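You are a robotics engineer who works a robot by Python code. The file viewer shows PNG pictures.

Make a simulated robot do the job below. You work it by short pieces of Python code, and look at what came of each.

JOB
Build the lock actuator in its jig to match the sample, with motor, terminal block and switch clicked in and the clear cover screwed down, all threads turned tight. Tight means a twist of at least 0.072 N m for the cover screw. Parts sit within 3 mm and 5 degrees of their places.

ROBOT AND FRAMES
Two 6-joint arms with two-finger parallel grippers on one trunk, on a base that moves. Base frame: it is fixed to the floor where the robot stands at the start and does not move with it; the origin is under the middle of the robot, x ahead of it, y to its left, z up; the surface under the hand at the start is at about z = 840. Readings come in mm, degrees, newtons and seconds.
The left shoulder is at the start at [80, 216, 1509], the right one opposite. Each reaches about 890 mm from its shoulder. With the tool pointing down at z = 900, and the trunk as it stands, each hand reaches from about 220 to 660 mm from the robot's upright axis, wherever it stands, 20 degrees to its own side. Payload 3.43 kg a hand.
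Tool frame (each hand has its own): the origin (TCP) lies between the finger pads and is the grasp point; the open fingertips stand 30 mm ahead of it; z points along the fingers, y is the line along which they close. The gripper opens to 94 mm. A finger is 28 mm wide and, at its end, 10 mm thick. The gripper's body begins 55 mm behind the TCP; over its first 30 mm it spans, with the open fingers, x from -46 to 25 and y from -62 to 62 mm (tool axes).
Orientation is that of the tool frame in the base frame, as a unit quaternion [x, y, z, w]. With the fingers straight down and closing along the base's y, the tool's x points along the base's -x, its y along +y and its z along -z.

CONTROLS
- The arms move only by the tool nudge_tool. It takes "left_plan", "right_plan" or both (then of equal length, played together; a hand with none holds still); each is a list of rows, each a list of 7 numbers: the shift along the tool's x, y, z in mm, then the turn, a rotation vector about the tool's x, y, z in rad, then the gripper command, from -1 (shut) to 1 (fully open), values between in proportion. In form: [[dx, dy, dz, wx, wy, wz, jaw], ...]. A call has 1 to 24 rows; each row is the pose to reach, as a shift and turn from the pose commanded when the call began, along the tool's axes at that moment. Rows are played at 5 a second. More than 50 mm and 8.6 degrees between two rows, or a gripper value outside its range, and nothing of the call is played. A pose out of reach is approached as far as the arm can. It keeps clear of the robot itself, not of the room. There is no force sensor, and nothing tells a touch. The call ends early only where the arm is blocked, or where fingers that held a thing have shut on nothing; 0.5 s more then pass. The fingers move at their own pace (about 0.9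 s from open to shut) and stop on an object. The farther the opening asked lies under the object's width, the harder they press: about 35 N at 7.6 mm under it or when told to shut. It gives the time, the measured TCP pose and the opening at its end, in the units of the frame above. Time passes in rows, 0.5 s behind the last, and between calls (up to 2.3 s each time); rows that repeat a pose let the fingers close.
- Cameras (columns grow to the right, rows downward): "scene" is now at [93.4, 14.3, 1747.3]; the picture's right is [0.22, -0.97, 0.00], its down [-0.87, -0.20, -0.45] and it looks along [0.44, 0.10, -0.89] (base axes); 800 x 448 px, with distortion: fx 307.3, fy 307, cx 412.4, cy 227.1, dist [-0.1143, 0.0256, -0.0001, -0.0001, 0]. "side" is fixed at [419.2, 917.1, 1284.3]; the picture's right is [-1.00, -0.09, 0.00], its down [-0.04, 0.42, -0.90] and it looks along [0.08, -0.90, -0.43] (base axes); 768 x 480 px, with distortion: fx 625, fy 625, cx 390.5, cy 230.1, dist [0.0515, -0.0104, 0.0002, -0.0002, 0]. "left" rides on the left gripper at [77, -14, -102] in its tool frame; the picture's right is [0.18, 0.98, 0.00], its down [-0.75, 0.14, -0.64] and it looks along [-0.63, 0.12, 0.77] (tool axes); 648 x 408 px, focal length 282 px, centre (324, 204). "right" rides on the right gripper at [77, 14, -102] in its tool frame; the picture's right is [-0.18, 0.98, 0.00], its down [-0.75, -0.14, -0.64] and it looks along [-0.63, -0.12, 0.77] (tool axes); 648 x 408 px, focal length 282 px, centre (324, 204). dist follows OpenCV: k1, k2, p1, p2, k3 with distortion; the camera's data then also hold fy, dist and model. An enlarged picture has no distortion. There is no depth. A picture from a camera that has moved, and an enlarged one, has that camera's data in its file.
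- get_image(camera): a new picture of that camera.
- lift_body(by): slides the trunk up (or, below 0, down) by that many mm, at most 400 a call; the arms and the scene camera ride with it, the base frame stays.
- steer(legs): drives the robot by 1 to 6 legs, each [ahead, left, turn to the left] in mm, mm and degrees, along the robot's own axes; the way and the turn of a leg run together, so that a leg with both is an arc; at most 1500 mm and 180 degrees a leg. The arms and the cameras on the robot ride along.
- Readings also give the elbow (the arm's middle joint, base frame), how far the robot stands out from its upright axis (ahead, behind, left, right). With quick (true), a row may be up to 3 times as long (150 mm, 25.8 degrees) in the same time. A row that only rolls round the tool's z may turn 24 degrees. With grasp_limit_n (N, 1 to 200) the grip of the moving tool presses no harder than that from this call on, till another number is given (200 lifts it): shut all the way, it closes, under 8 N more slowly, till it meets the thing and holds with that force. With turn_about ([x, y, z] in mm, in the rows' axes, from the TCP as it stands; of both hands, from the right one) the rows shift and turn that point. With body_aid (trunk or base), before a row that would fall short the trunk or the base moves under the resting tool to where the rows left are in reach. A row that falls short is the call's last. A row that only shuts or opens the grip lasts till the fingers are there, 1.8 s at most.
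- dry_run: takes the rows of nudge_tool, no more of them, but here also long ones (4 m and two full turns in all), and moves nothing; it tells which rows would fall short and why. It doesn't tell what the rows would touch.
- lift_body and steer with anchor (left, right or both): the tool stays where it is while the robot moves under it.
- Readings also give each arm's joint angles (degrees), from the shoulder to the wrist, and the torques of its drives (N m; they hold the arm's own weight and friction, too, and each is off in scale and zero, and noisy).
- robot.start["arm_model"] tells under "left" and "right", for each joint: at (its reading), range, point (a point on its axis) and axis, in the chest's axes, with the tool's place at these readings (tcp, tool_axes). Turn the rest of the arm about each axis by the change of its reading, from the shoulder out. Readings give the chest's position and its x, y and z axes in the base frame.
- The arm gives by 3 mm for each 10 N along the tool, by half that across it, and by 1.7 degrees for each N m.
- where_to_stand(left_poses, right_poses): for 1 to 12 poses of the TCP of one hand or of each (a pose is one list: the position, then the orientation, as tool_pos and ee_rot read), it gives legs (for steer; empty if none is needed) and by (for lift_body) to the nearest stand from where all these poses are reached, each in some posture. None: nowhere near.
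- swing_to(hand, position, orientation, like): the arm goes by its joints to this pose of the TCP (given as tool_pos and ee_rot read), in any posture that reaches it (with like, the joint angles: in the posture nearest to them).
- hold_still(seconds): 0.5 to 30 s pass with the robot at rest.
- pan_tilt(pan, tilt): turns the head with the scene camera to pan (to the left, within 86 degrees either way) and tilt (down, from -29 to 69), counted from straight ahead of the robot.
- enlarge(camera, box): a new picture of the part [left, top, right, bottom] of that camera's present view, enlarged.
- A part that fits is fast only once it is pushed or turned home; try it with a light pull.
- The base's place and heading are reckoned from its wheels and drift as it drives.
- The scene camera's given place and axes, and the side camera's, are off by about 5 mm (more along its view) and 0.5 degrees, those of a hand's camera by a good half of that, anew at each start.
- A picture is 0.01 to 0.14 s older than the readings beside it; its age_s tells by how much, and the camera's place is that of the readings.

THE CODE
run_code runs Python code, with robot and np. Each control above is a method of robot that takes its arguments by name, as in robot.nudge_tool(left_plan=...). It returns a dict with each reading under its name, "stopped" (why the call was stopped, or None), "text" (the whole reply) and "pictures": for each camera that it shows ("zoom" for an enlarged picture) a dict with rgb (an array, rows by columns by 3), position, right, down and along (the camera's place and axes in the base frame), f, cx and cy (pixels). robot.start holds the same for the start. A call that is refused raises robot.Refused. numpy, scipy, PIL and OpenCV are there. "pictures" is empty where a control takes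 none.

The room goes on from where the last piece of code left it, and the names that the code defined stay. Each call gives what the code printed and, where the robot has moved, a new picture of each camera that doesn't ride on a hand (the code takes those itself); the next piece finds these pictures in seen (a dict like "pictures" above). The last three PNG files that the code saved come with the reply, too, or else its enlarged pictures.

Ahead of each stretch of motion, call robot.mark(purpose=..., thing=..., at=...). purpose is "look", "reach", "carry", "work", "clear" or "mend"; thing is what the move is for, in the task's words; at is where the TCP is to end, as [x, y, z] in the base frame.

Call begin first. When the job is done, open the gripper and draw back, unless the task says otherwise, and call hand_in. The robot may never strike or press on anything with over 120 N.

Request:
begin()

```text
The code runs in /workdir/runs/start0.
t: 0.0
left_tool_pos: [534.1, 260.0, 1062.9]
left_ee_rot: [0.0, 1.0, 0.0, 0.001]
left_width: 94.1
left_joint angles: [5.5, 18.5, 0.0, 94.7, 0.0, -113.2, -5.5]
left_joint torques: [-0.2, 19.76, -0.46, 6.25, 0.09, 0.01, 0.01]
left_elbow: [229.9, 228.8, 1176.2]
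right_tool_pos: [590.0, -189.6, 1105.1]
right_ee_rot: [0.0, 1.0, 0.0, 0.001]
right_width: 94.0
right_joint angles: [-2.9, 28.6, 0.0, 86.7, 0.0, -115.2, 2.9]
right_joint torques: [-0.6, 15.95, 0.59, 5.31, 0.07, 0.09, 0.21]
right_elbow: [286.0, -202.0, 1206.8]
trunk travel left (down, up): [-840.0, 0.0]
robot x, y, heading: [3.3, 3.7, -0.1]
stands out: [635.0, 332.0, 322.0, 304.0]
chest position: [0.3, 0.3, 1508.5]
chest axes: [[1.0, 0.0, -0.0003], [0.0, 1.0, 0.0], [0.0003, 0.0, 1.0]]
head pan, tilt: [12.8, 63.2]
at 0 s; pictures: scene, side
```

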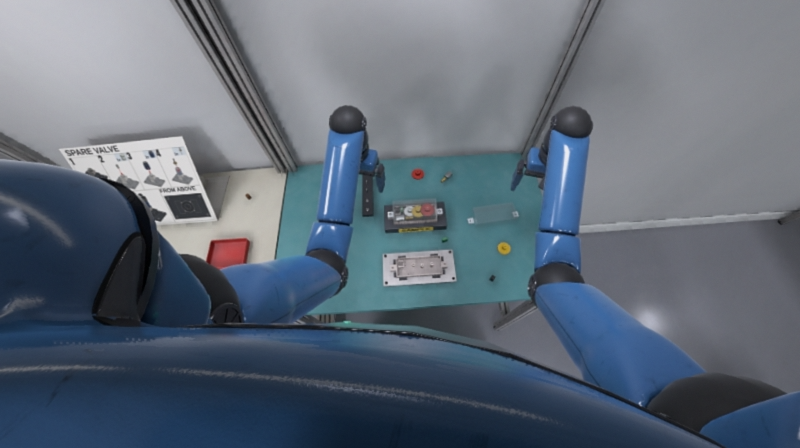

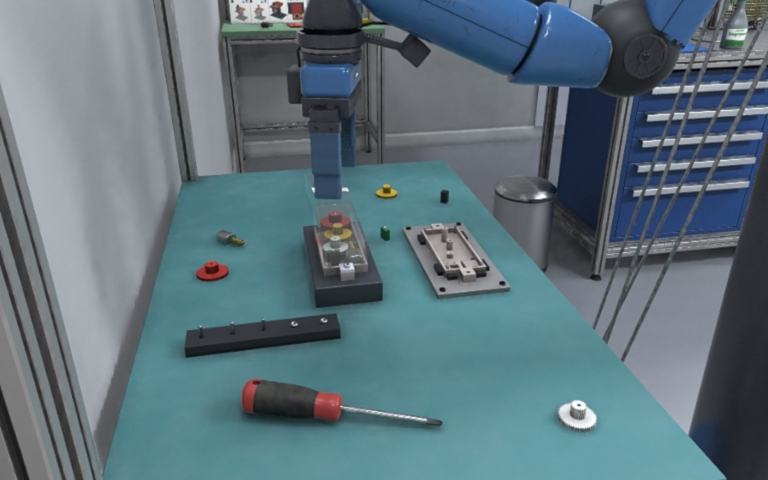

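```python
print(robot.start.keys())
print(robot.start['arm_model'])
for k,v in robot.start['pictures'].items():
    print(k,{a:(b if a!='rgb' else b.shape) for a,b in v.items()})
from PIL import Image
def sv(p,name):
    Image.fromarray(p['rgb']).save(name)
def zoom(cam,box,name=None):
    r=robot.enlarge(camera=cam,box=box)
    p=r['pictures']['zoom']
    if name: sv(p,name)
    return p
z1=zoom('scene',[370,185,470,245],'a.png')
z2=zoom('scene',[370,235,470,295],'b.png')
z3=zoom('side',[280,170,420,320],'c.png')
print({a:(b if a!='rgb' else b.shape) for a,b in z1.items()})
```

```text
dict_keys(['stopped', 'text', 't', 'left_tool_pos', 'left_ee_rot', 'left_width', 'left_joint angles', 'left_joint torques', 'left_elbow', 'right_tool_pos', 'right_ee_rot', 'right_width', 'right_joint angles', 'right_joint torques', 'right_elbow', 'trunk travel left (down, up)', 'robot x, y, heading', 'stands out', 'chest position', 'chest axes', 'head pan, tilt', 'pictures', 'arm_model'])
{'left': {'at': [5.53, 18.46, 0.0, 94.7, 0.0, -113.16, -5.54], 'range': [[-107.0, 107.0], [-66.0, 124.0], [0.0, 0.0], [2.0, 147.0], [-164.0, 164.0], [-115.0, 115.0], [-172.0, 172.0]], 'point': [[79.6, 215.6, 102.1], [79.6, 215.6, 0.2], [113.9, 218.9, -102.9], [228.9, 230.1, -331.8], [336.3, 240.5, -325.8], [533.9, 259.6, -240.9], [534.0, 259.6, -310.9]], 'axis': [[-0.0003, 0.0, 1.0], [0.0964, -0.9953, 0.0], [0.0, 0.0, 0.0], [0.0964, -0.9953, 0.0], [-0.915, -0.0887, -0.3935], [0.0965, -0.9953, 0.0], [-0.0003, -0.0001, 1.0]], 'slides': [False, False, False, False, False, False, False], 'tcp': [534.0, 259.6, -445.9], 'tool_axes': [[-1.0, 0.0, -0.0003], [0.0, 1.0, 0.0001], [0.0003, 0.0001, -1.0]]}, 'right': {'at': [-2.92, 28.62, 0.0, 86.69, -0.01, -115.16, 2.92], 'range': [[-107.0, 107.0], [-66.0, 124.0], [0.0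, 0.0], [2.0, 147.0], [-164.0, 164.0], [-115.0, 115.0], [-172.0, 172.0]], 'point': [[79.6, -215.7, 102.1], [79.6, -215.7, 0.2], [131.6, -213.0, -95.2], [285.5, -205.2, -300.1], [393.1, -199.7, -290.1], [588.0, -189.7, -197.8], [588.2, -189.7, -267.8]], 'axis': [[0.0003, 0.0, -1.0], [0.0509, -0.9987, 0.0], [0.0, 0.0, 0.0], [0.0509, -0.9987, 0.0], [0.9027, 0.046, 0.4277], [0.0509, -0.9987, 0.0001], [0.0027, 0.0001, -1.0]], 'slides': [False, False, False, False, False, False, False], 'tcp': [588.6, -189.7, -402.8], 'tool_axes': [[-1.0, 0.0, -0.0027], [0.0, 1.0, 0.0001], [0.0027, 0.0001, -1.0]]}}
scene {'position': array([  93.4,   14.3, 1747.3]), 'right': array([ 0.2221, -0.975 ,  0.    ]), 'down': array([-0.8702, -0.1982, -0.4511]), 'along': array([ 0.4398,  0.1002, -0.8925]), 'f': 307.3, 'cx': 412.4, 'cy': 227.1, 'fy': 307.0, 'dist': array([-1.143e-01,  2.560e-02, -1.000e-04, -1.000e-04,  0.000e+00]), 'model': 'radial', 'age_s': 0.035, 'rgb': (448, 800, 3)}
right {'position': array([ 511.3, -175.6, 1207.4]), 'right': array([1.857e-01, 9.826e-01, 1.000e-04]), 'down': array([ 0.7517, -0.1422,  0.6441]), 'along': array([ 0.6329, -0.1196, -0.765 ]), 'f': 282.5, 'cx': 324.0, 'cy': 204.0, 'age_s': 0.048, 'rgb': (408, 648, 3)}
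left {'position': array([ 457.2,  244.4, 1163.8]), 'right': array([-0.184 ,  0.9829, -0.001 ]), 'down': array([0.7538, 0.1417, 0.6417]), 'along': array([ 0.6308,  0.1173, -0.767 ]), 'f': 282.5, 'cx': 324.0, 'cy': 204.0, 'age_s': 0.028, 'rgb': (408, 648, 3)}
side {'position': array([ 419.2,  917.1, 1284.3]), 'right': array([-0.996 , -0.0899,  0.    ]), 'down': array([-0.0383,  0.4239, -0.9049]), 'along': array([ 0.0813, -0.9012, -0.4257]), 'f': 625.0, 'cx': 390.5, 'cy': 230.1, 'fy': 625.0, 'dist': array([ 0.0515, -0.0104,  0.0002, -0.0002,  0.    ]), 'model': 'radial', 'age_s': 0.03, 'rgb': (480, 768, 3)}
{'position': array([  93.4,   14.3, 1747.3]), 'right': array([ 0.2221, -0.975 ,  0.    ]), 'down': array([-0.8702, -0.1982, -0.4511]), 'along': array([ 0.4398,  0.1002, -0.8925]), 'f': 2277.6, 'cx': 342.9, 'cy': 314.3, 'age_s': 0.035, 'rgb': (448, 800, 3)}
at 0 s; pictures: a.png, b.png, c.png
```

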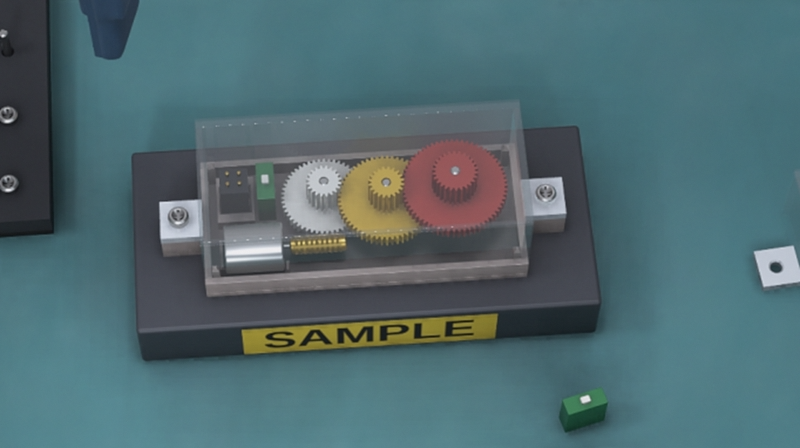

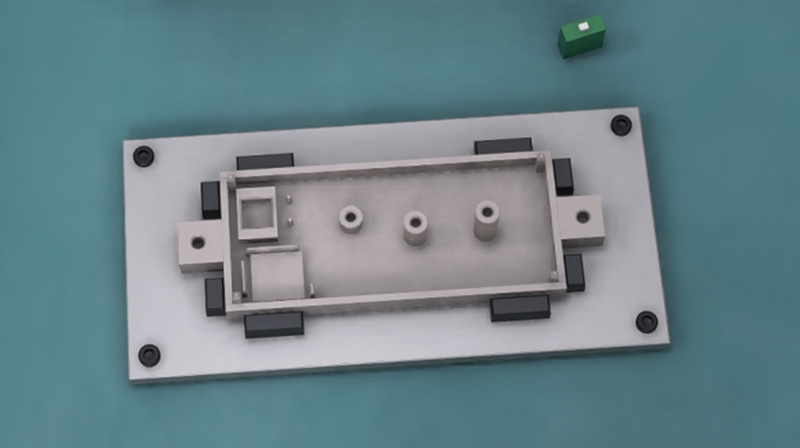

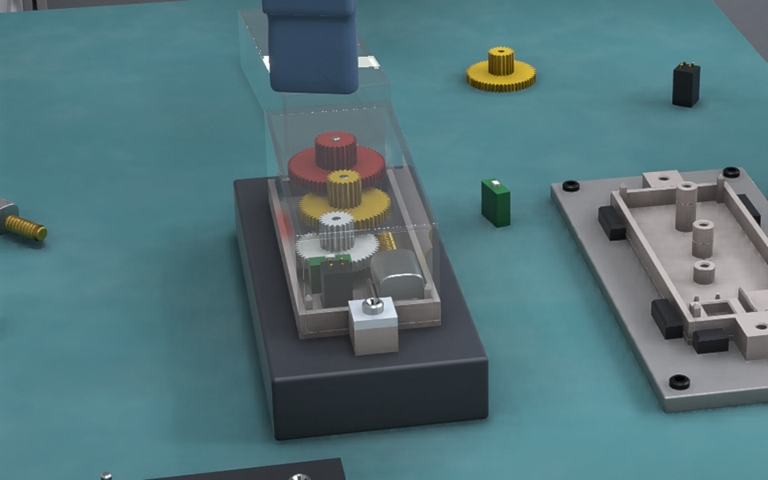

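```python
sv(robot.get_image(camera='left')['pictures']['left'],'a.png')
sv(robot.get_image(camera='right')['pictures']['right'],'b.png')
z3=zoom('side',[175,280,355,390],'c.png')
```

```text
at 0 s; pictures: a.png, b.png, c.png
```

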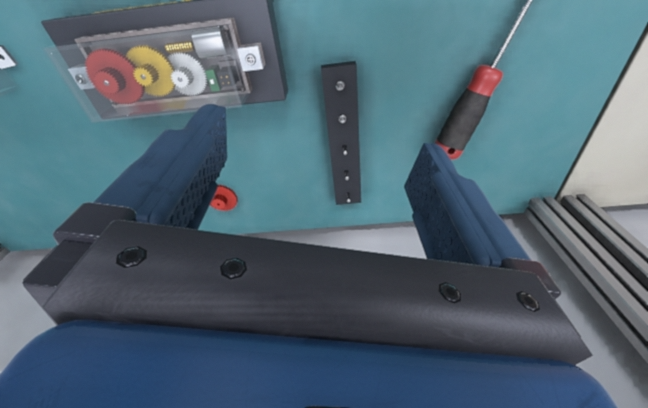

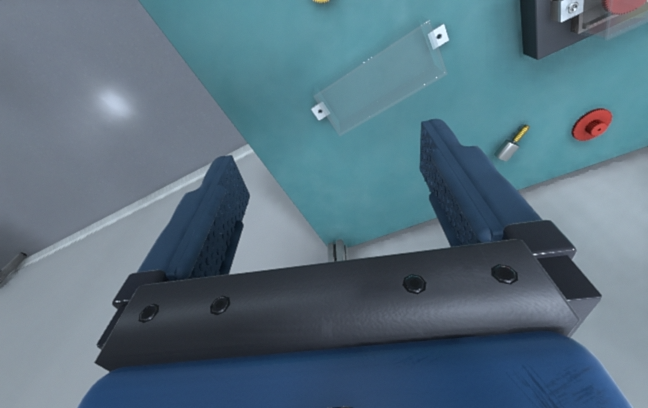

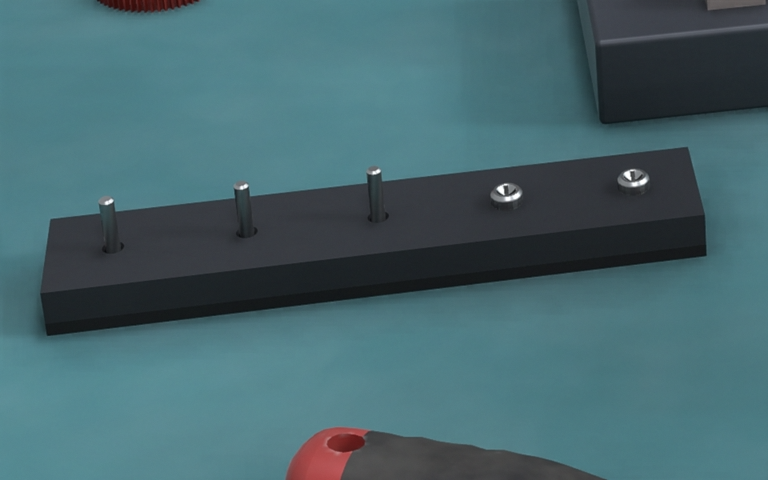

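```python
import cv2
from scipy.spatial.transform import Rotation as Rot
def ray(p,u,v):
    if 'dist' in p and p.get('dist') is not None:
        K=np.array([[p['f'],0,p['cx']],[0,p.get('fy',p['f']),p['cy']],[0,0,1.]])
        xy=cv2.undistortPointsIter(np.array([[[u,v]]],float),K,np.array(p['dist']),None,None,(3,100,1e-10))[0,0]
    else:
        xy=[(u-p['cx'])/p['f'],(v-p['cy'])/p.get('fy',p['f'])]
    d=p['along']+xy[0]*p['right']+xy[1]*p['down']
    return np.array(p['position'],float),d/np.linalg.norm(d)
def onz(p,u,v,z):
    o,d=ray(p,u,v); return o+d*(z-o[2])/d[2]
def proj(p,X):
    X=np.atleast_2d(np.array(X,float))-p['position']
    c=np.stack([X@p['right'],X@p['down'],X@p['along']],1)
    x=c[:,0]/c[:,2];y=c[:,1]/c[:,2]
    if 'dist' in p:
        k1,k2,p1,p2,k3=p['dist'];r2=x*x+y*y;s=1+k1*r2+k2*r2**2
        x,y=x*s+2*p1*x*y+p2*(r2+2*x*x),y*s+p1*(r2+2*y*y)+2*p2*x*y
    return np.squeeze(np.stack([p['f']*x+p['cx'],p.get('fy',p['f'])*y+p['cy']],1))
def tri(*obs):
    A=np.zeros((3,3));b=np.zeros(3);rs=[]
    for p,u,v in obs:
        o,d=ray(p,u,v);M=np.eye(3)-np.outer(d,d);A+=M;b+=M@o;rs.append((o,M))
    X=np.linalg.solve(A,b)
    return X,[round(float(np.linalg.norm(M@(X-o))),2) for o,M in rs]
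np.set_printoptions(precision=2,suppress=True)
Ls=zoom('left',[50,0,280,135],'a.png')
Ls2=zoom('left',[160,15,270,105],'b.png')
Sj=zoom('side',[395,210,520,300],'c.png')
```

```text
at 0 s; pictures: a.png, b.png, c.png
```

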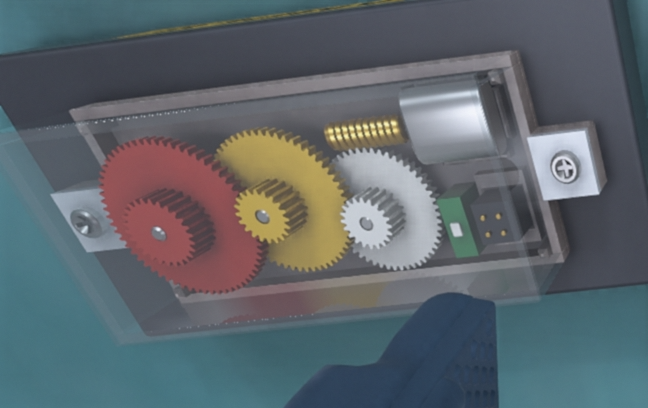

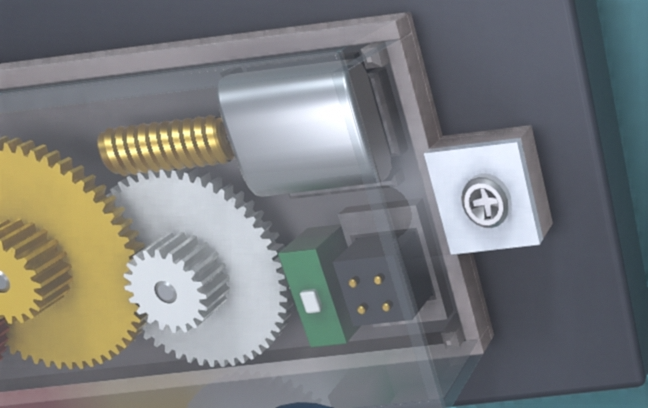

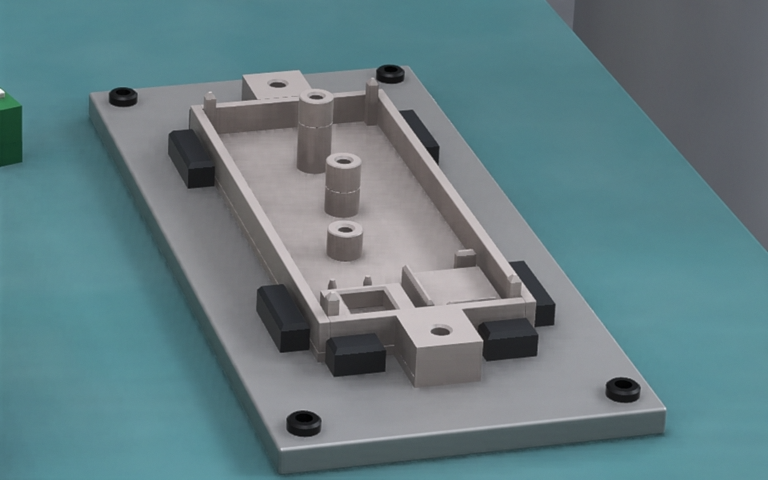

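```python
Cj1=zoom('scene',[385,250,425,280],'a.png')
Sj1=zoom('side',[440,245,495,285],'b.png')
Cs1=zoom('scene',[385,196,425,228],'c.png')
```

```text
at 0 s; pictures: a.png, b.png, c.png
```

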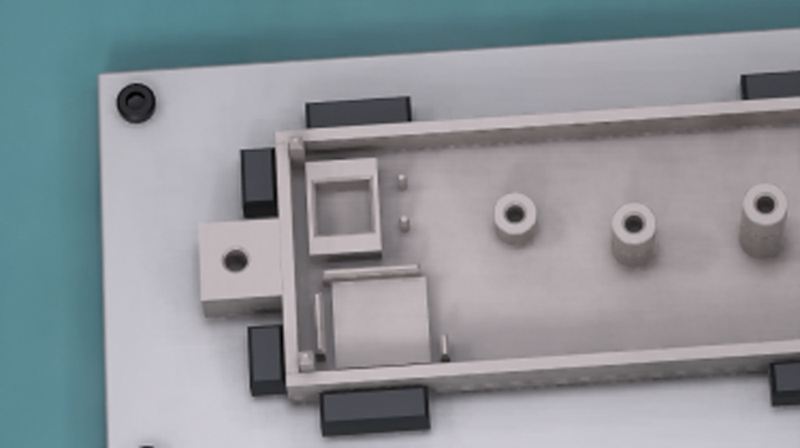

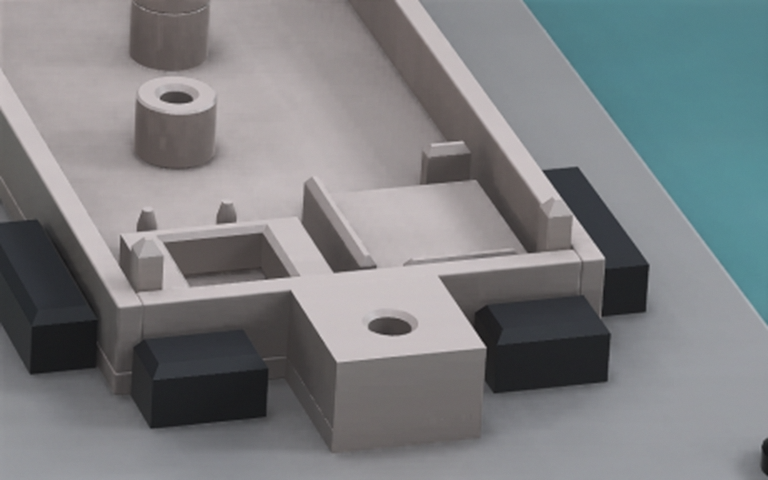

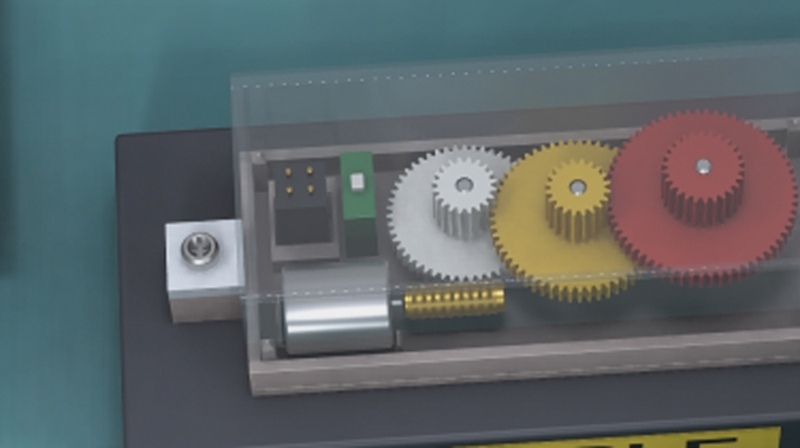

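```python
Ca=zoom('scene',[405,160,465,195],'a.png')
Cb=zoom('scene',[460,195,530,235],'b.png')
Cc=zoom('scene',[430,230,530,290],'c.png')
```

```text
at 0 s; pictures: a.png, b.png, c.png
```

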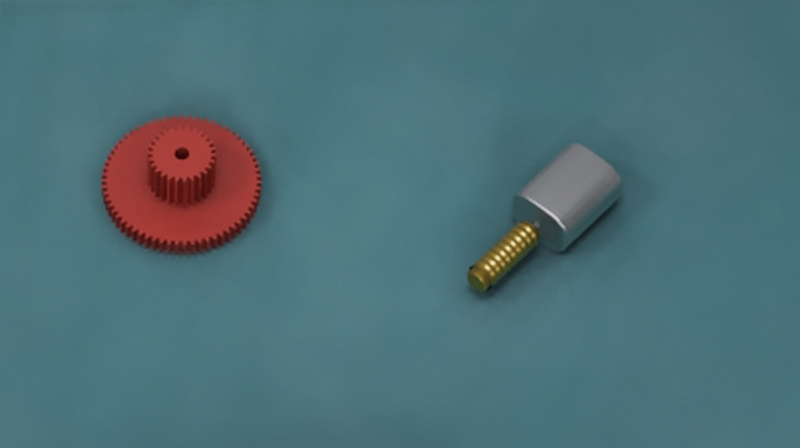

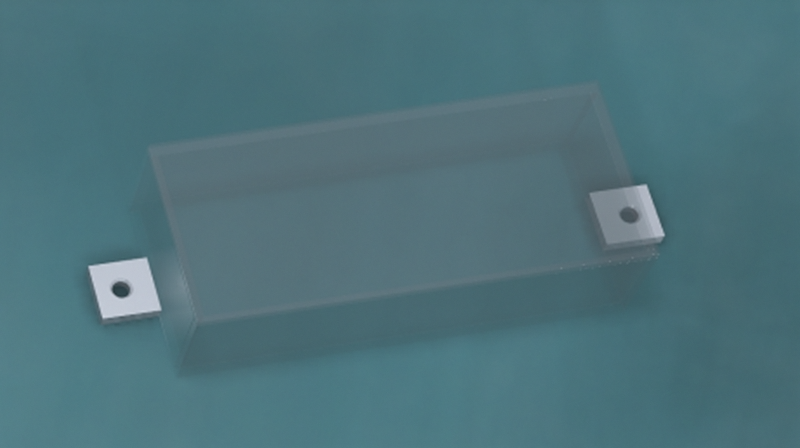

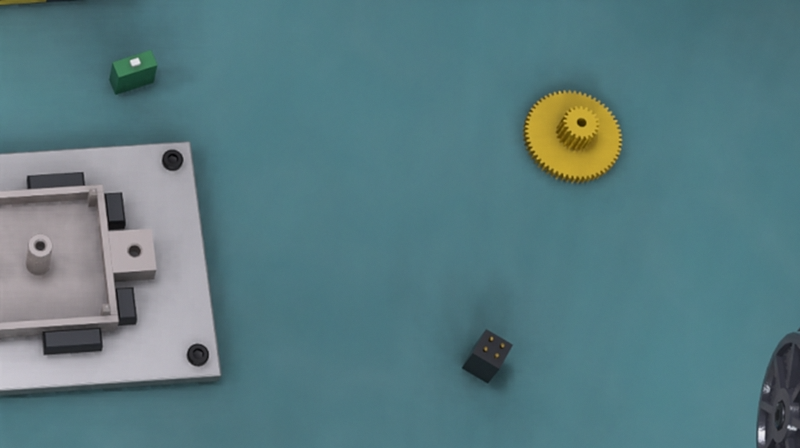

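```python
Sa=zoom('side',[185,220,275,290],'a.png')
Sb=zoom('side',[365,175,465,245],'b.png')
Sc=zoom('side',[230,350,450,450],'c.png')
```

```text
at 0 s; pictures: a.png, b.png, c.png
```

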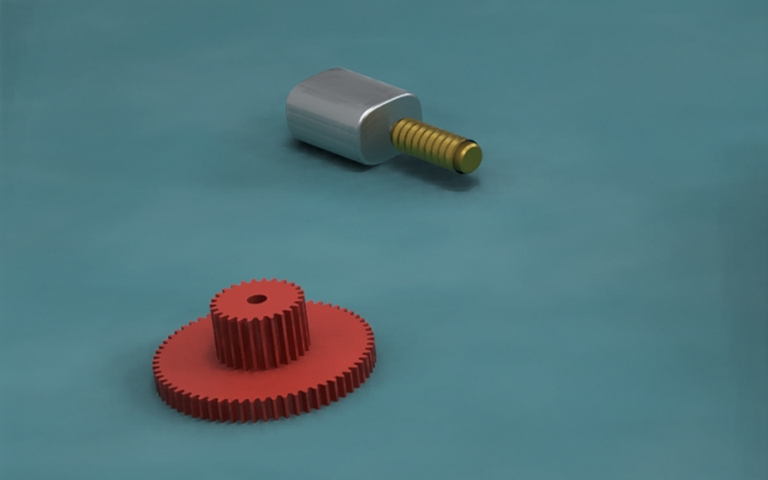

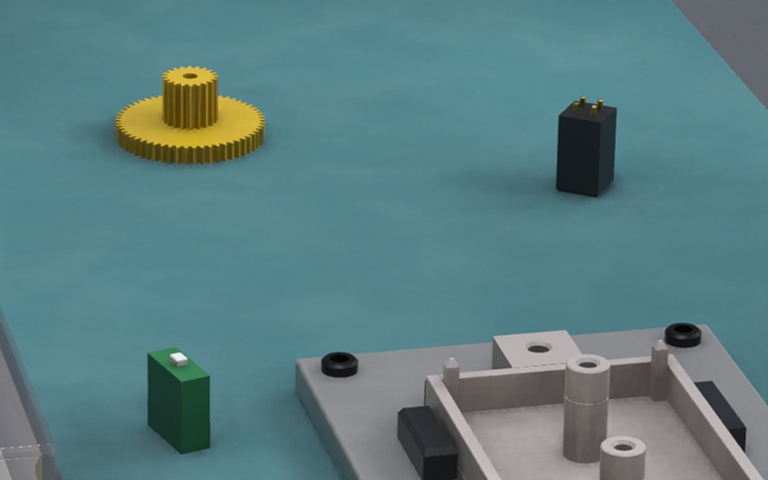

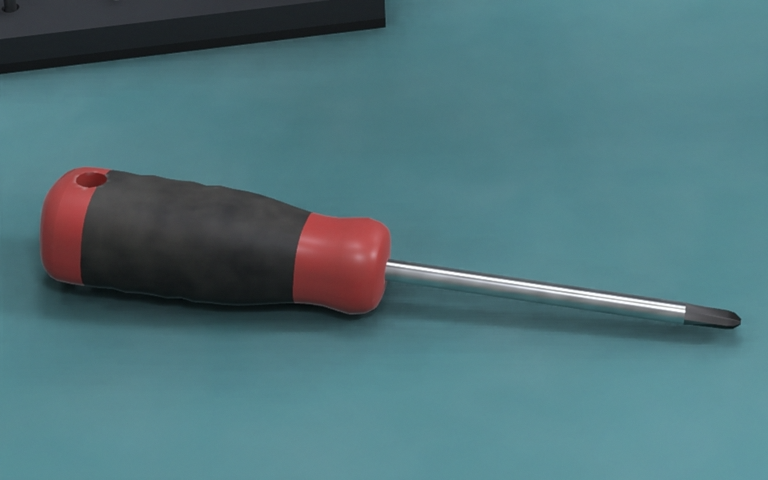

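```python
Sh=z3
pts={
'boss1':[(z2,351,216),(Sj,345,229)],
'boss2':[(z2,415,222),(Sj,344,160)],
'boss3':[(z2,487,212),(Sj,316,96)],
'earL':[(z2,198,242),(Sj,441,330)],
'earR':[(z2,583,217),(Sj,277,84)],
'bolt_FL':[(z2,143,156),(Sj,303,420)],
'bolt_NL':[(z2,149,355),(Sj,623,387)],
'bolt_FR':[(z2,621,125),(Sj,123,94)],
'bolt_NR':[(z2,647,321),(Sj,391,71)],
'red_top':[(Ca,182,153),(Sa,257,299)],
'worm_tip':[(Ca,478,282),(Sa,470,158)],
'yel_top':[(Cc,581,122),(Sb,190,75)],
'sw_btn':[(Cc,135,62),(Sb,178,357)],
'term_top':[(Cc,494,347),(Sb,588,103)],
}
for k,o in pts.items(): print(k,*tri(*o))
Sw=zoom('side',[540,385,620,440],'a.png')
Ch=zoom('scene',[345,170,395,220],'b.png')
Lh=zoom('left',[280,55,400,210],'c.png')
```

```text
boss1 [406.79  82.94 857.07] [1.74, 1.74]
boss2 [407.34  56.11 865.36] [1.56, 1.56]
boss3 [415.78  28.03 872.11] [1.43, 1.43]
earL [381.39 141.76 858.52] [1.64, 1.64]
earR [427.69 -10.92 857.63] [1.56, 1.56]
bolt_FL [416.56 175.35 849.  ] [1.46, 1.46]
bolt_NL [333.72 150.54 848.64] [1.4, 1.4]
bolt_FR [475.42 -19.73 848.32] [1.76, 1.76]
bolt_NR [392.54 -44.57 848.18] [1.78, 1.78]
red_top [750.61 144.31 856.3 ] [2.72, 2.72]
worm_tip [733.16  55.   846.05] [2.57, 2.57]
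yel_top [ 528.21 -188.43  855.62] [2.25, 2.25]
sw_btn [512.34   4.06 858.92] [1.93, 1.93]
term_top [ 417.72 -161.25  861.52] [1.76, 1.76]
at 0 s; pictures: a.png, b.png, c.png
```

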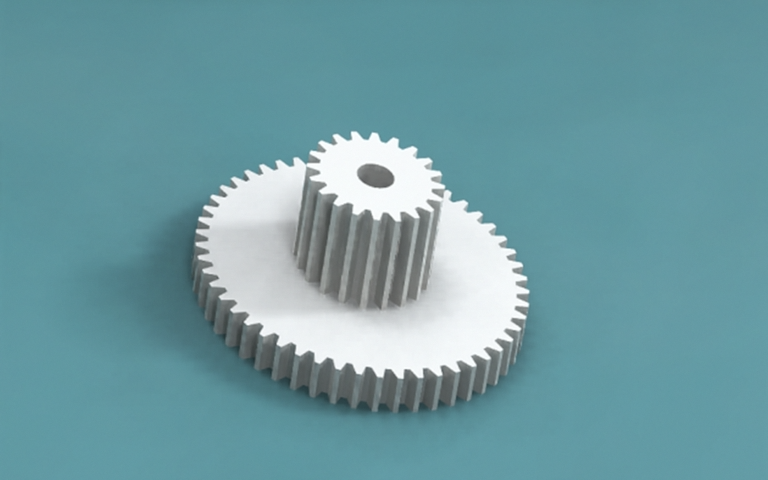

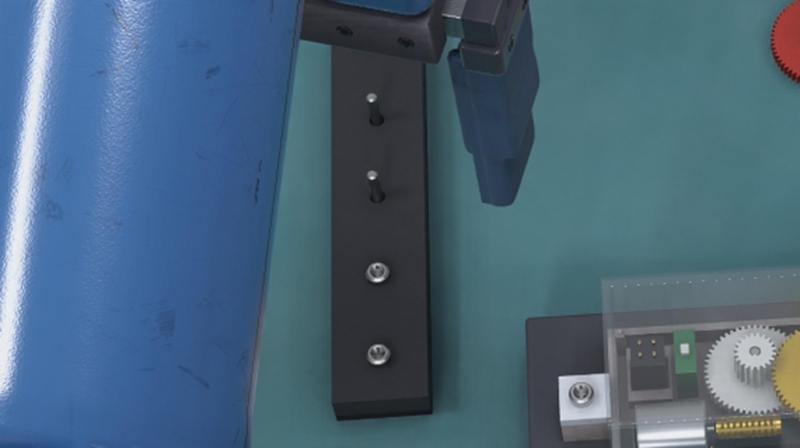

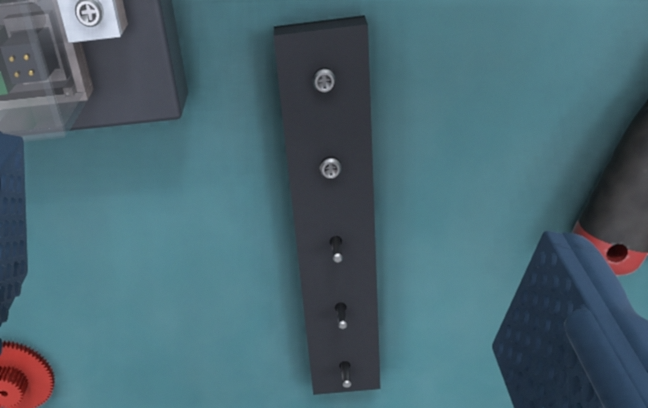

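```python
Ra=zoom('right',[490,95,620,175],'a.png')
Rb=zoom('right',[290,10,470,140],'b.png')
Ss=zoom('side',[295,180,385,290],'c.png')
```

```text
at 0 s; pictures: a.png, b.png, c.png
```

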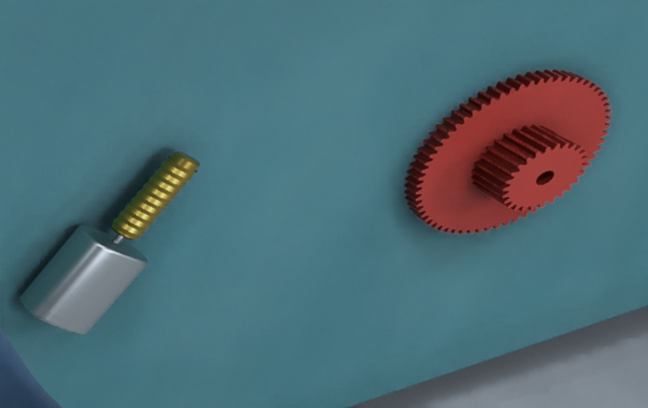

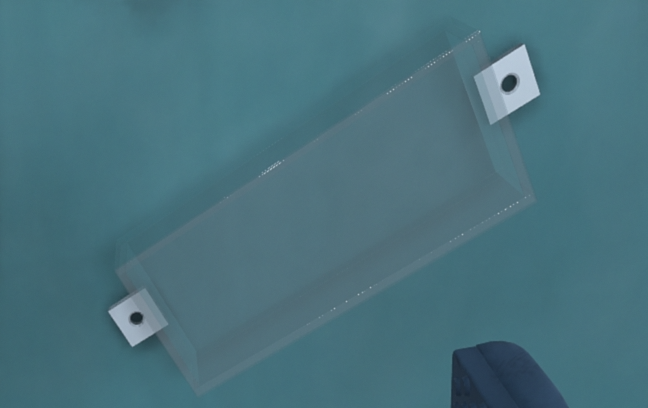

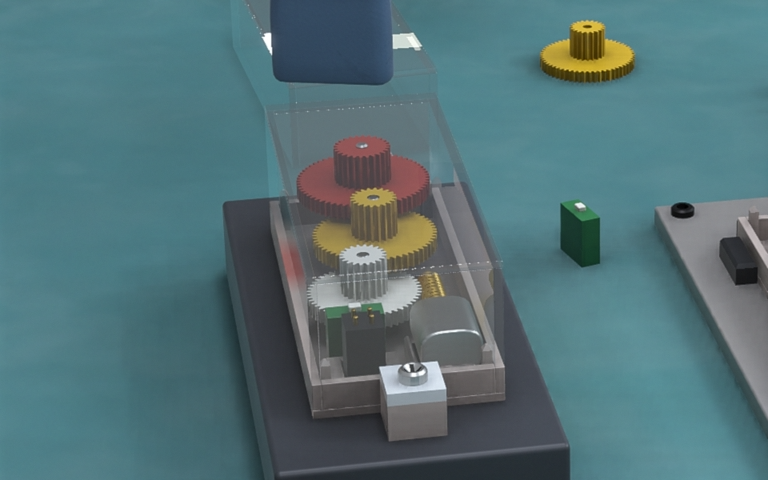

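```python
from scipy.optimize import least_squares
for p in (z1,z2,Cj1,Cs1,Ca,Cb,Cc,Ch): p['cam']='scene'; p['t']=0
for p in (Sh,Sj,Sj1,Sa,Sb,Sc,Sw,Ss): p['cam']='side'; p['t']=0
for p in (Ls,Ls2,Lh): p['cam']='left'; p['t']=0
for p in (Ra,Rb): p['cam']='right'; p['t']=0
OBS=dict(pts)
OBS['red_top'].append((Ra,545,177.5))
OBS.update({
's_scrL':[(z1,178,214),(Ls,566,168),(Ss,413,368)],
's_scrR':[(z1,546,190),(Ls,84,225)],
's_w':[(z1,324,180),(Ls,366,224),(Ss,362.5,255)],
's_y':[(z1,387,182),(Ls,262,216),(Ss,373.5,197.5)],
's_r':[(z1,455,171),(Ls,159,233),(Ss,361.5,146)],
'h_scrA':[(Ch,379,352),(Sh,633,175),(Lh,324,81)],
'h_scrB':[(Ch,377.5,269.5),(Sh,506,190),(Lh,330.5,169)],
'h_pin1':[(Ch,372,175),(Sh,374,169.5),(Lh,337.5,258)],
'h_pin2':[(Ch,371.5,98),(Sh,241,185),(Lh,342.5,323.5)],
'h_pin3':[(Sh,106.5,200),(Lh,347,382)],
'cov_L':[(Cb,121,289),(Rb,510,83)],
'cov_R':[(Cb,629,214.5),(Rb,136.5,318)],
})
CAMS=['scene','side','left','right']
DEL={c:np.zeros(6) for c in CAMS}
PD={}   # per-picture pose deltas keyed (cam,t)
def corr(p,d=None,pd=None):
    if d is None: d=DEL[p['cam']]
    if pd is None: pd=PD.get((p['cam'],p['t']),np.zeros(6))
    R=np.stack([p['right'],p['down'],p['along']],1)
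    U,_,Vt=np.linalg.svd(R);R=U@Vt
    R2=Rot.from_rotvec(np.radians(pd[3:])).as_matrix()@R@Rot.from_rotvec(np.radians(d[3:])).as_matrix()
    q=dict(p);q['position']=p['position']+R@d[:3]+pd[:3];q['right'],q['down'],q['along']=R2.T
    return q
def T(*obs): return tri(*[(corr(p),u,v) for p,u,v in obs])
def Z(p,u,v,z): return onz(corr(p),u,v,z)
def P(p,X): return proj(corr(p),X)
SAMEZ=[['bolt_FL','bolt_NL','bolt_FR','bolt_NR'],['earL','earR'],['s_scrL','s_scrR'],['h_scrA','h_scrB'],['h_pin1','h_pin2','h_pin3'],['cov_L','cov_R']]
SAMED=[[('earL','earR'),('s_scrL','s_scrR'),('cov_L','cov_R')]]
W={}
def BA(verbose=True,sp=0.15,sr=0.04):
    names=[k for k in OBS if len(OBS[k])>=2]
    keys=sorted({(p['cam'],p['t']) for k in names for p,_,_ in OBS[k] if p['cam']!='side'})
    x0=np.concatenate([DEL[c] for c in CAMS]+[PD.get(k,np.zeros(6)) for k in keys]+[W[k] if k in W else T(*OBS[k])[0] for k in names])
    n0=24+6*len(keys)
    groups={}
    for i,k in enumerate(names):
        for p,u,v in OBS[k]: groups.setdefault(id(p),(p,[],[]));groups[id(p)][1].append(i);groups[id(p)][2].append((u,v))
    def f(x,det=False):
        D={c:x[6*i:6*i+6] for i,c in enumerate(CAMS)}
        pd={k:x[24+6*i:30+6*i] for i,k in enumerate(keys)}
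        X=x[n0:].reshape(-1,3);Wd=dict(zip(names,X));r=[];info=[]
        for p,idx,uv in groups.values():
            q=corr(p,D[p['cam']],pd.get((p['cam'],p['t']),np.zeros(6)))
            e=(np.atleast_2d(proj(q,X[idx]))-np.array(uv))
            r.append(e.ravel()/1.0)
            if det: info+=[(names[i],p['cam'],p['t'],ee) for i,ee in zip(idx,e)]
        if det: return info
        for c in CAMS:
            s=np.array([3,3,5,.35,.35,.35])*(1 if c in('scene','side') else .55);r.append(D[c]/s)
        for k in keys: r.append(pd[k]/np.array([sp]*3+[sr]*3))
        for g in SAMEZ:
            z=np.array([Wd[k][2] for k in g if k in Wd]);r.append((z-z.mean())/.1)
        for g in SAMED:
            z=np.array([np.linalg.norm(Wd[a]-Wd[b]) for a,b in g if a in Wd and b in Wd]);r.append((z-z.mean())/.15)
        return np.concatenate(r)
    s=least_squares(f,x0,loss='soft_l1',f_scale=2.)
    x=s.x
    for i,c in enumerate(CAMS): DEL[c]=x[6*i:6*i+6]
    for i,k in enumerate(keys): PD[k]=x[24+6*i:30+6*i]
    W.update(dict(zip(names,x[n0:].reshape(-1,3))))
    print('cost',s.cost,{c:DEL[c] for c in CAMS})
    for n,c,t,e in f(x,True):
        if np.linalg.norm(e)>2.2: print('  res',n,c,t,e)
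    if verbose:
        for k in names: print(k,W[k])
BA()
print(np.linalg.norm(W['earL']-W['earR']))
```

```text
cost 12.453642288098063 {'scene': array([-2.03,  1.14,  2.31, -0.37, -0.3 ,  0.18]), 'side': array([ 3.42, -0.88, -0.8 ,  0.16,  0.28, -0.07]), 'left': array([-0.18,  2.47,  4.82, -0.22,  0.16, -0.07]), 'right': array([-0.9 , -0.9 , -1.46,  0.07, -0.03,  0.02])}
boss1 [397.45  87.7  863.19]
boss2 [397.99  61.13 871.55]
boss3 [406.31  33.34 878.36]
earL [372.49 145.97 864.33]
earR [417.87  -5.15 864.3 ]
bolt_FL [407.55 179.23 854.86]
bolt_NL [325.26 154.7  854.86]
bolt_FR [465.01 -13.7  854.86]
bolt_NR [382.84 -38.33 854.88]
red_top [737.94 148.51 861.01]
worm_tip [720.19  60.23 851.33]
yel_top [ 516.39 -179.91  862.72]
sw_btn [501.69   9.74 865.06]
term_top [ 407.36 -153.21  868.88]
s_scrL [535.09 194.5  894.34]
s_scrR [580.79  43.41 894.36]
s_w [560.16 135.94 903.1 ]
s_y [560.68 108.93 910.97]
s_r [568.91  81.5  917.21]
h_scrA [551.63 278.95 861.97]
h_scrB [586.   289.71 861.97]
h_pin1 [620.11 300.22 873.39]
h_pin2 [654.35 310.85 873.36]
h_pin3 [688.64 321.49 873.38]
cov_L [591.62 -61.47 847.7 ]
cov_R [ 650.5  -207.89  847.7 ]
157.78719814633257
at 0 s; pictures: none, as the robot has not moved
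```

```python
sc=dict(robot.start['pictures']['scene'],cam='scene',t=0); sd=dict(robot.start['pictures']['side'],cam='side',t=0)
print('table front',[Z(sd,u,v,843) for u,v in [(444,161),(600,338),(724,478)]],[Z(sc,u,v,843) for u,v in [(320,313),(528,298)]])
print('table back',[Z(sd,u,v,843) for u,v in [(182,181),(105,470)]])
for u,v in [(766,160),(730,290),(692,432)]:
    o,d=ray(corr(sd),u,v); s=-(o[:2]@d[:2])/(d[:2]@d[:2]); print('column',o+s*d)
print('white',Z(Sw,375,175,859))
print('driver',Z(Sc,42,225,858),Z(Sc,388,268,854),Z(Sc,741,320,848))
print('motor',Z(Ca,478,282,851),Z(Ca,537,224,851),Z(Ca,598,156,859),Z(Ca,540,203,859))
# arm kinematics
AM=robot.start['arm_model']
def fk(h,q,chest=np.array([0.3,0.3,1508.5]),CR=np.eye(3),full=False):
    m=AM[h];R=np.eye(3);t=np.zeros(3);Pp=[]
    for i in range(7):
        a=np.array(m['axis'][i]);p=np.array(m['point'][i]);Pp.append(chest+CR@(R@p+t))
        if not a.any(): continue
        Ri=Rot.from_rotvec(a/np.linalg.norm(a)*np.radians(q[i]-m['at'][i])).as_matrix()
        t=t+R@(p-Ri@p);R=R@Ri
    out=chest+CR@(R@np.array(m['tcp'])+t),CR@R@np.array(m['tool_axes']).T
    return (*out,np.array(Pp)) if full else out
def Rdown(yaw): return Rot.from_euler('z',yaw,degrees=True).as_matrix()@np.diag([-1.,1,-1])
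def pose7(p,R): return [float(x) for x in list(p)+list(Rot.from_matrix(R).as_quat())]
Lp=[pose7([755,42,878],Rdown(-28)),pose7([745,146,882],Rdown(0)),pose7([690,320,890],Rdown(17)),pose7([255,470,882],Rdown(60)),pose7([375,110,890],Rdown(107)),pose7([400,85,940],Rdown(17))]
Rp=[pose7([412,-157,882],Rdown(0)),pose7([625,-138,890],Rdown(110)),pose7([400,125,890],Rdown(107)),pose7([400,70,950],Rdown(107))]
print(robot.where_to_stand(left_poses=Lp,right_poses=Rp)['text'])
```

```text
table front [array([ 409.87, -394.19,  843.  ]), array([215.11, 258.75, 843.  ]), array([152.71, 468.84, 843.  ])] [array([195.2 , 322.99, 843.  ]), array([ 373.3 , -269.11,  843.  ])]
table back [array([ 929.02, -218.51,  843.  ]), array([709.68, 510.14, 843.  ])]
column [-39.64  20.13 997.3 ]
column [-39.11  19.82 785.01]
column [-38.03  19.22 498.35]
white [268.81 403.23 859.  ]
driver [610.32 419.34 858.  ] [506.84 424.08 854.  ] [404.58 429.78 848.  ]
motor [720.31  60.24 851.  ] [743.2   47.65 851.  ] [763.95  34.71 859.  ] [744.57  47.79 859.  ]
legs: None
by: None
at 0 s; pictures: scene, side
```

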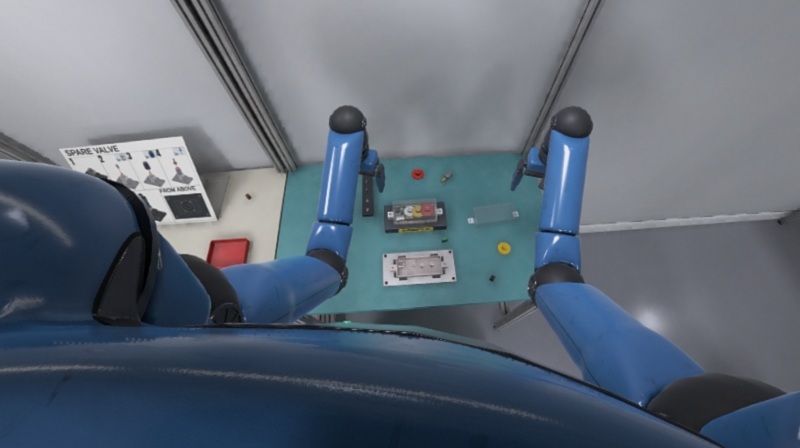

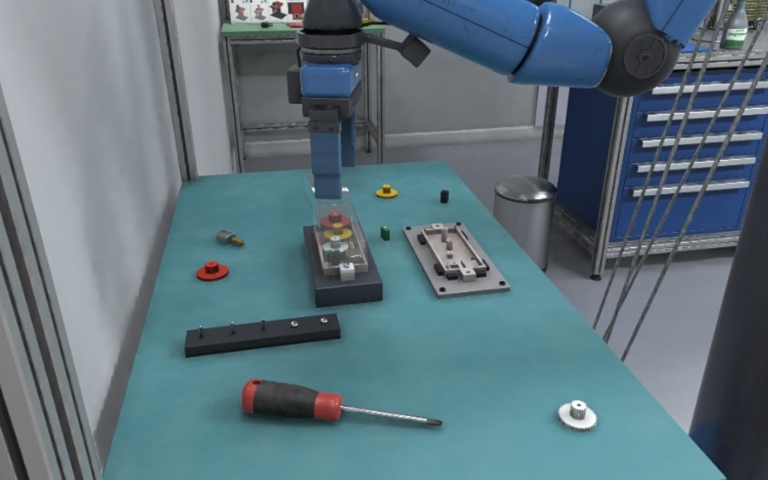

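```python
zoom('scene',[470,280,580,350],'a.png');zoom('scene',[290,295,420,350],'b.png');zoom('side',[560,280,768,480],'c.png')
print(robot.where_to_stand(left_poses=Lp[:1])['text'])
print(robot.where_to_stand(left_poses=Lp[:3])['text'])
print(robot.where_to_stand(left_poses=Lp[:3]+[pose7([375,110,890],Rdown(107))])['text'])
print(robot.where_to_stand(left_poses=Lp)['text'])
print(robot.where_to_stand(right_poses=Rp)['text'])
```

```text
legs: [[150.0, -75.0, 0.0], [0.0, 0.0, -15.0]]
by: -200.0
legs: [[150.0, -150.0, 0.0], [0.0, 0.0, -15.0]]
by: -200.0
legs: [[75.0, 0.0, 0.0], [0.0, 0.0, -30.0]]
by: -100.0
legs: [[150.0, -75.0, 0.0]]
by: -100.0
legs: [[75.0, 0.0, 0.0]]
by: -100.0
at 0 s; pictures: scene, side, a.png, b.png, c.png
```

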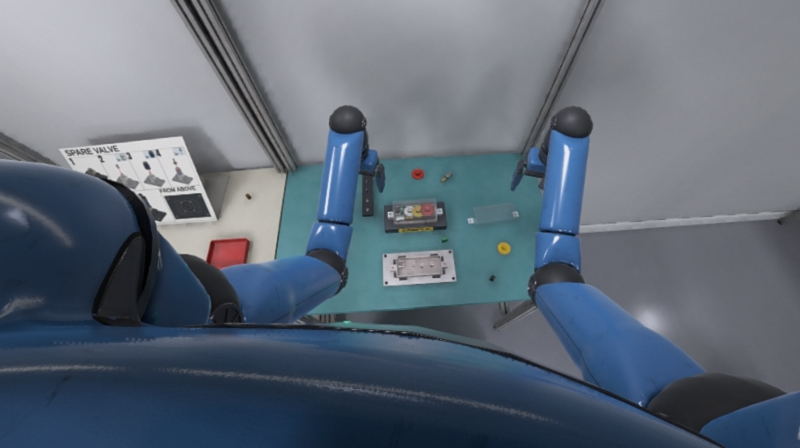

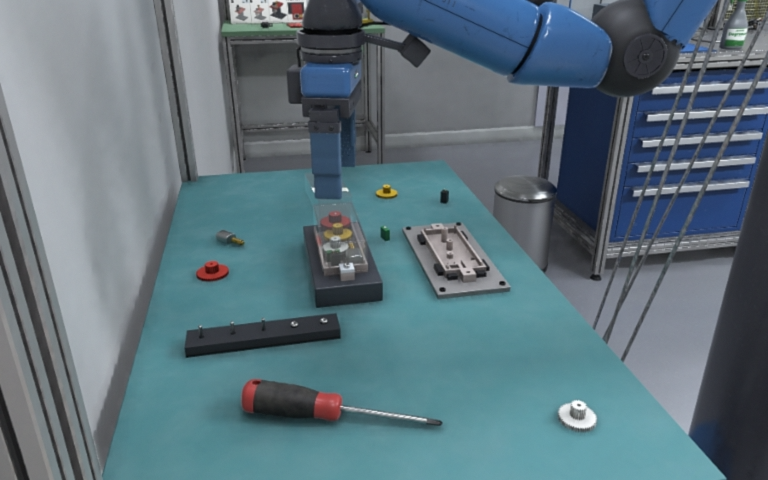

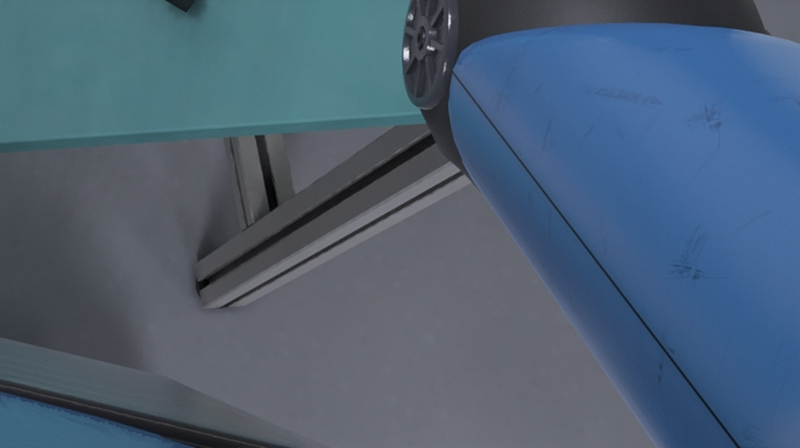

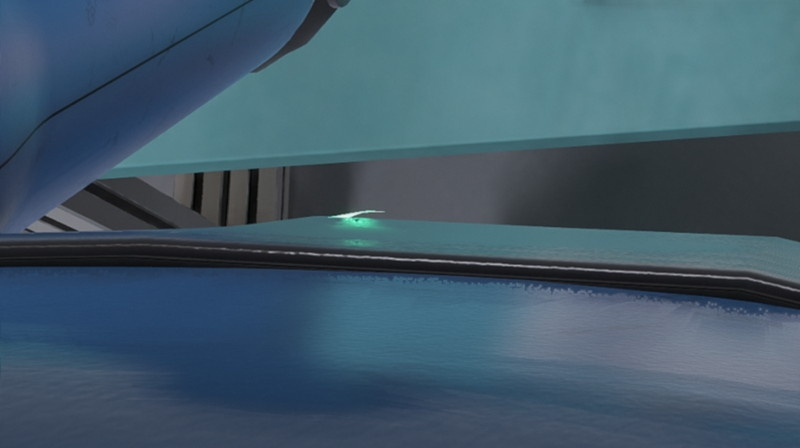

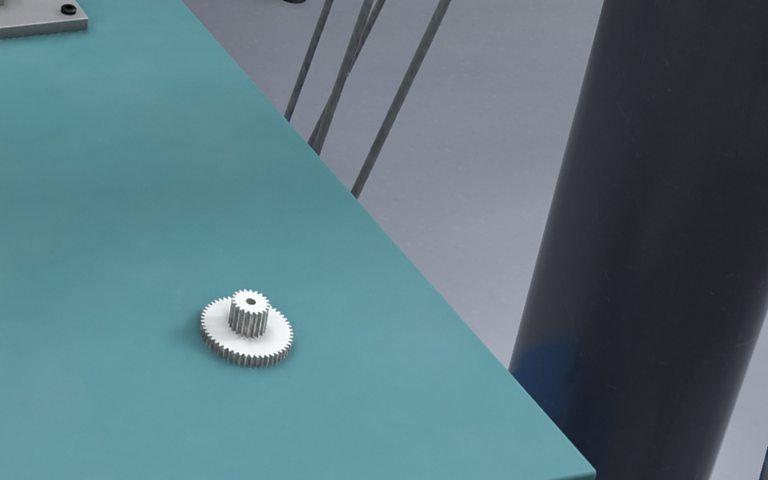

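```python
zoom('side',[640,0,768,110],'a.png');zoom('side',[590,100,768,300],'b.png');zoom('scene',[40,125,260,275],'c.png')
```

```text
at 0 s; pictures: a.png, b.png, c.png
```

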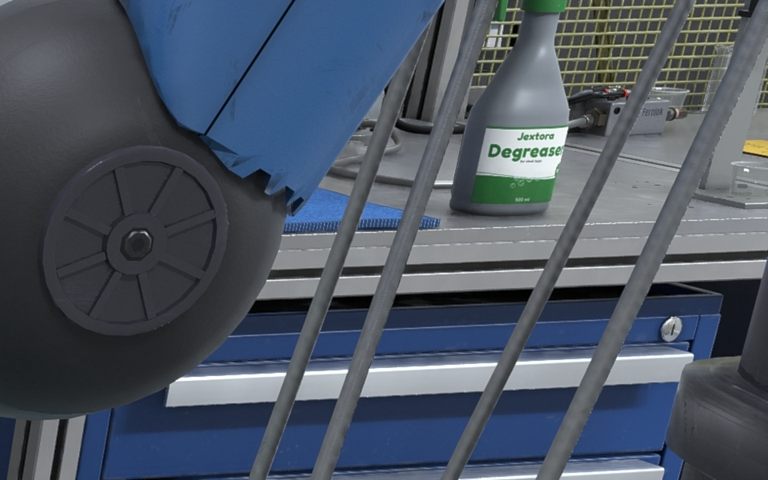

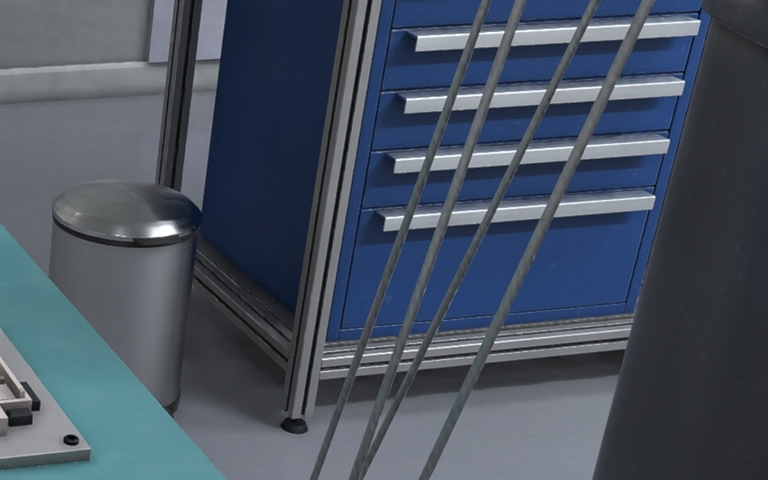

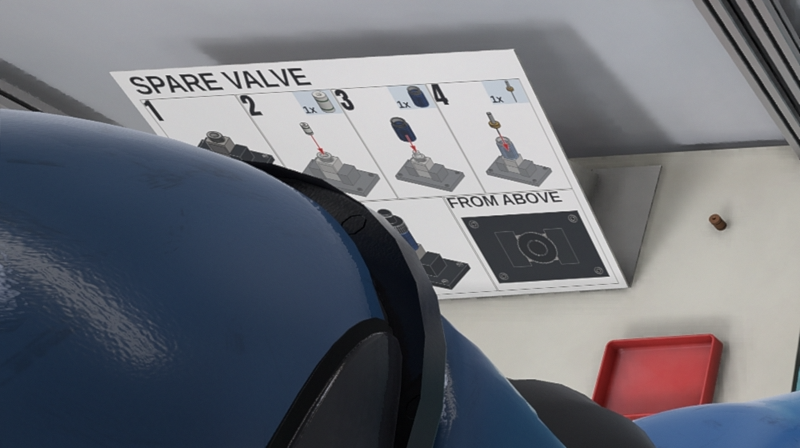

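```python
robot.mark(purpose='reach',thing='motor',at=[757,40,878])
r=robot.steer(legs=[[113,16,17]]);print(r['text'])
if not r['stopped']:
    r=robot.lift_body(by=-90);print(r['text'])
ST=r
g=robot.get_image(camera='right');print(g['text']);sv(g['pictures']['right'],'a.png')
print({a:b for a,b in g['pictures']['right'].items() if a!='rgb'})
g=robot.get_image(camera='left');sv(g['pictures']['left'],'b.png')
```

```text
t: 2.3
left_tool_pos: [545.3, 433.8, 1061.6]
left_ee_rot: [-0.143, 0.99, -0.001, -0.001]
left_width: 94.1
left_joint angles: [5.5, 18.5, 0.0, 94.6, 0.0, -113.1, -5.5]
left_joint torques: [-0.03, 20.02, -0.24, 6.19, 0.04, -0.06, 0.02]
left_elbow: [261.9, 317.4, 1178.8]
right_tool_pos: [725.6, 16.9, 1103.9]
right_ee_rot: [-0.143, 0.99, 0.0, 0.001]
right_width: 94.0
right_joint angles: [-2.9, 28.6, 0.0, 86.7, 0.0, -115.2, 2.9]
right_joint torques: [-0.5, 16.71, 1.32, 6.03, 0.08, 0.02, 0.21]
right_elbow: [441.2, -84.8, 1207.9]
trunk travel left (down, up): [-840.0, 0.0]
robot x, y, heading: [106.8, 33.1, 16.4]
stands out: [636.0, 408.0, 366.0, 351.0]
chest position: [107.8, 34.7, 1508.2]
chest axes: [[0.9588, 0.2841, -0.0013], [-0.2841, 0.9588, -0.0003], [0.0012, 0.0007, 1.0]]
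head pan, tilt: [12.8, 63.2]
t: 3.9
left_tool_pos: [544.8, 433.1, 973.3]
left_ee_rot: [-0.143, 0.99, -0.001, 0.0]
left_width: 94.1
left_joint angles: [5.5, 18.5, 0.0, 94.6, 0.0, -113.1, -5.5]
left_joint torques: [-0.31, 19.17, -0.37, 6.13, 0.05, 0.12, 0.03]
left_elbow: [262.0, 317.5, 1084.4]
right_tool_pos: [725.7, 16.9, 1016.0]
right_ee_rot: [-0.143, 0.99, 0.0, 0.001]
right_width: 94.0
right_joint angles: [-2.9, 28.6, 0.0, 86.7, 0.0, -115.2, 2.9]
right_joint torques: [-0.17, 16.11, 0.73, 5.63, 0.11, 0.05, 0.18]
right_elbow: [438.7, -79.7, 1120.8]
trunk travel left (down, up): [-750.0, 90.0]
robot x, y, heading: [106.7, 33.1, 16.4]
stands out: [635.0, 408.0, 366.0, 351.0]
chest position: [105.6, 33.4, 1418.4]
chest axes: [[0.9588, 0.284, -0.0001], [-0.284, 0.9588, 0.0], [0.0001, 0.0, 1.0]]
head pan, tilt: [12.8, 63.2]
taken
{'position': array([ 645.9,    9.7, 1117.8]), 'right': array([-0.1 ,  0.99,  0.  ]), 'down': array([0.76, 0.08, 0.64]), 'along': array([ 0.64,  0.07, -0.76]), 'f': 282.5, 'cx': 324.0, 'cy': 204.0, 'age_s': 0.037}
at 4 s; pictures: scene, side, a.png, b.png
```

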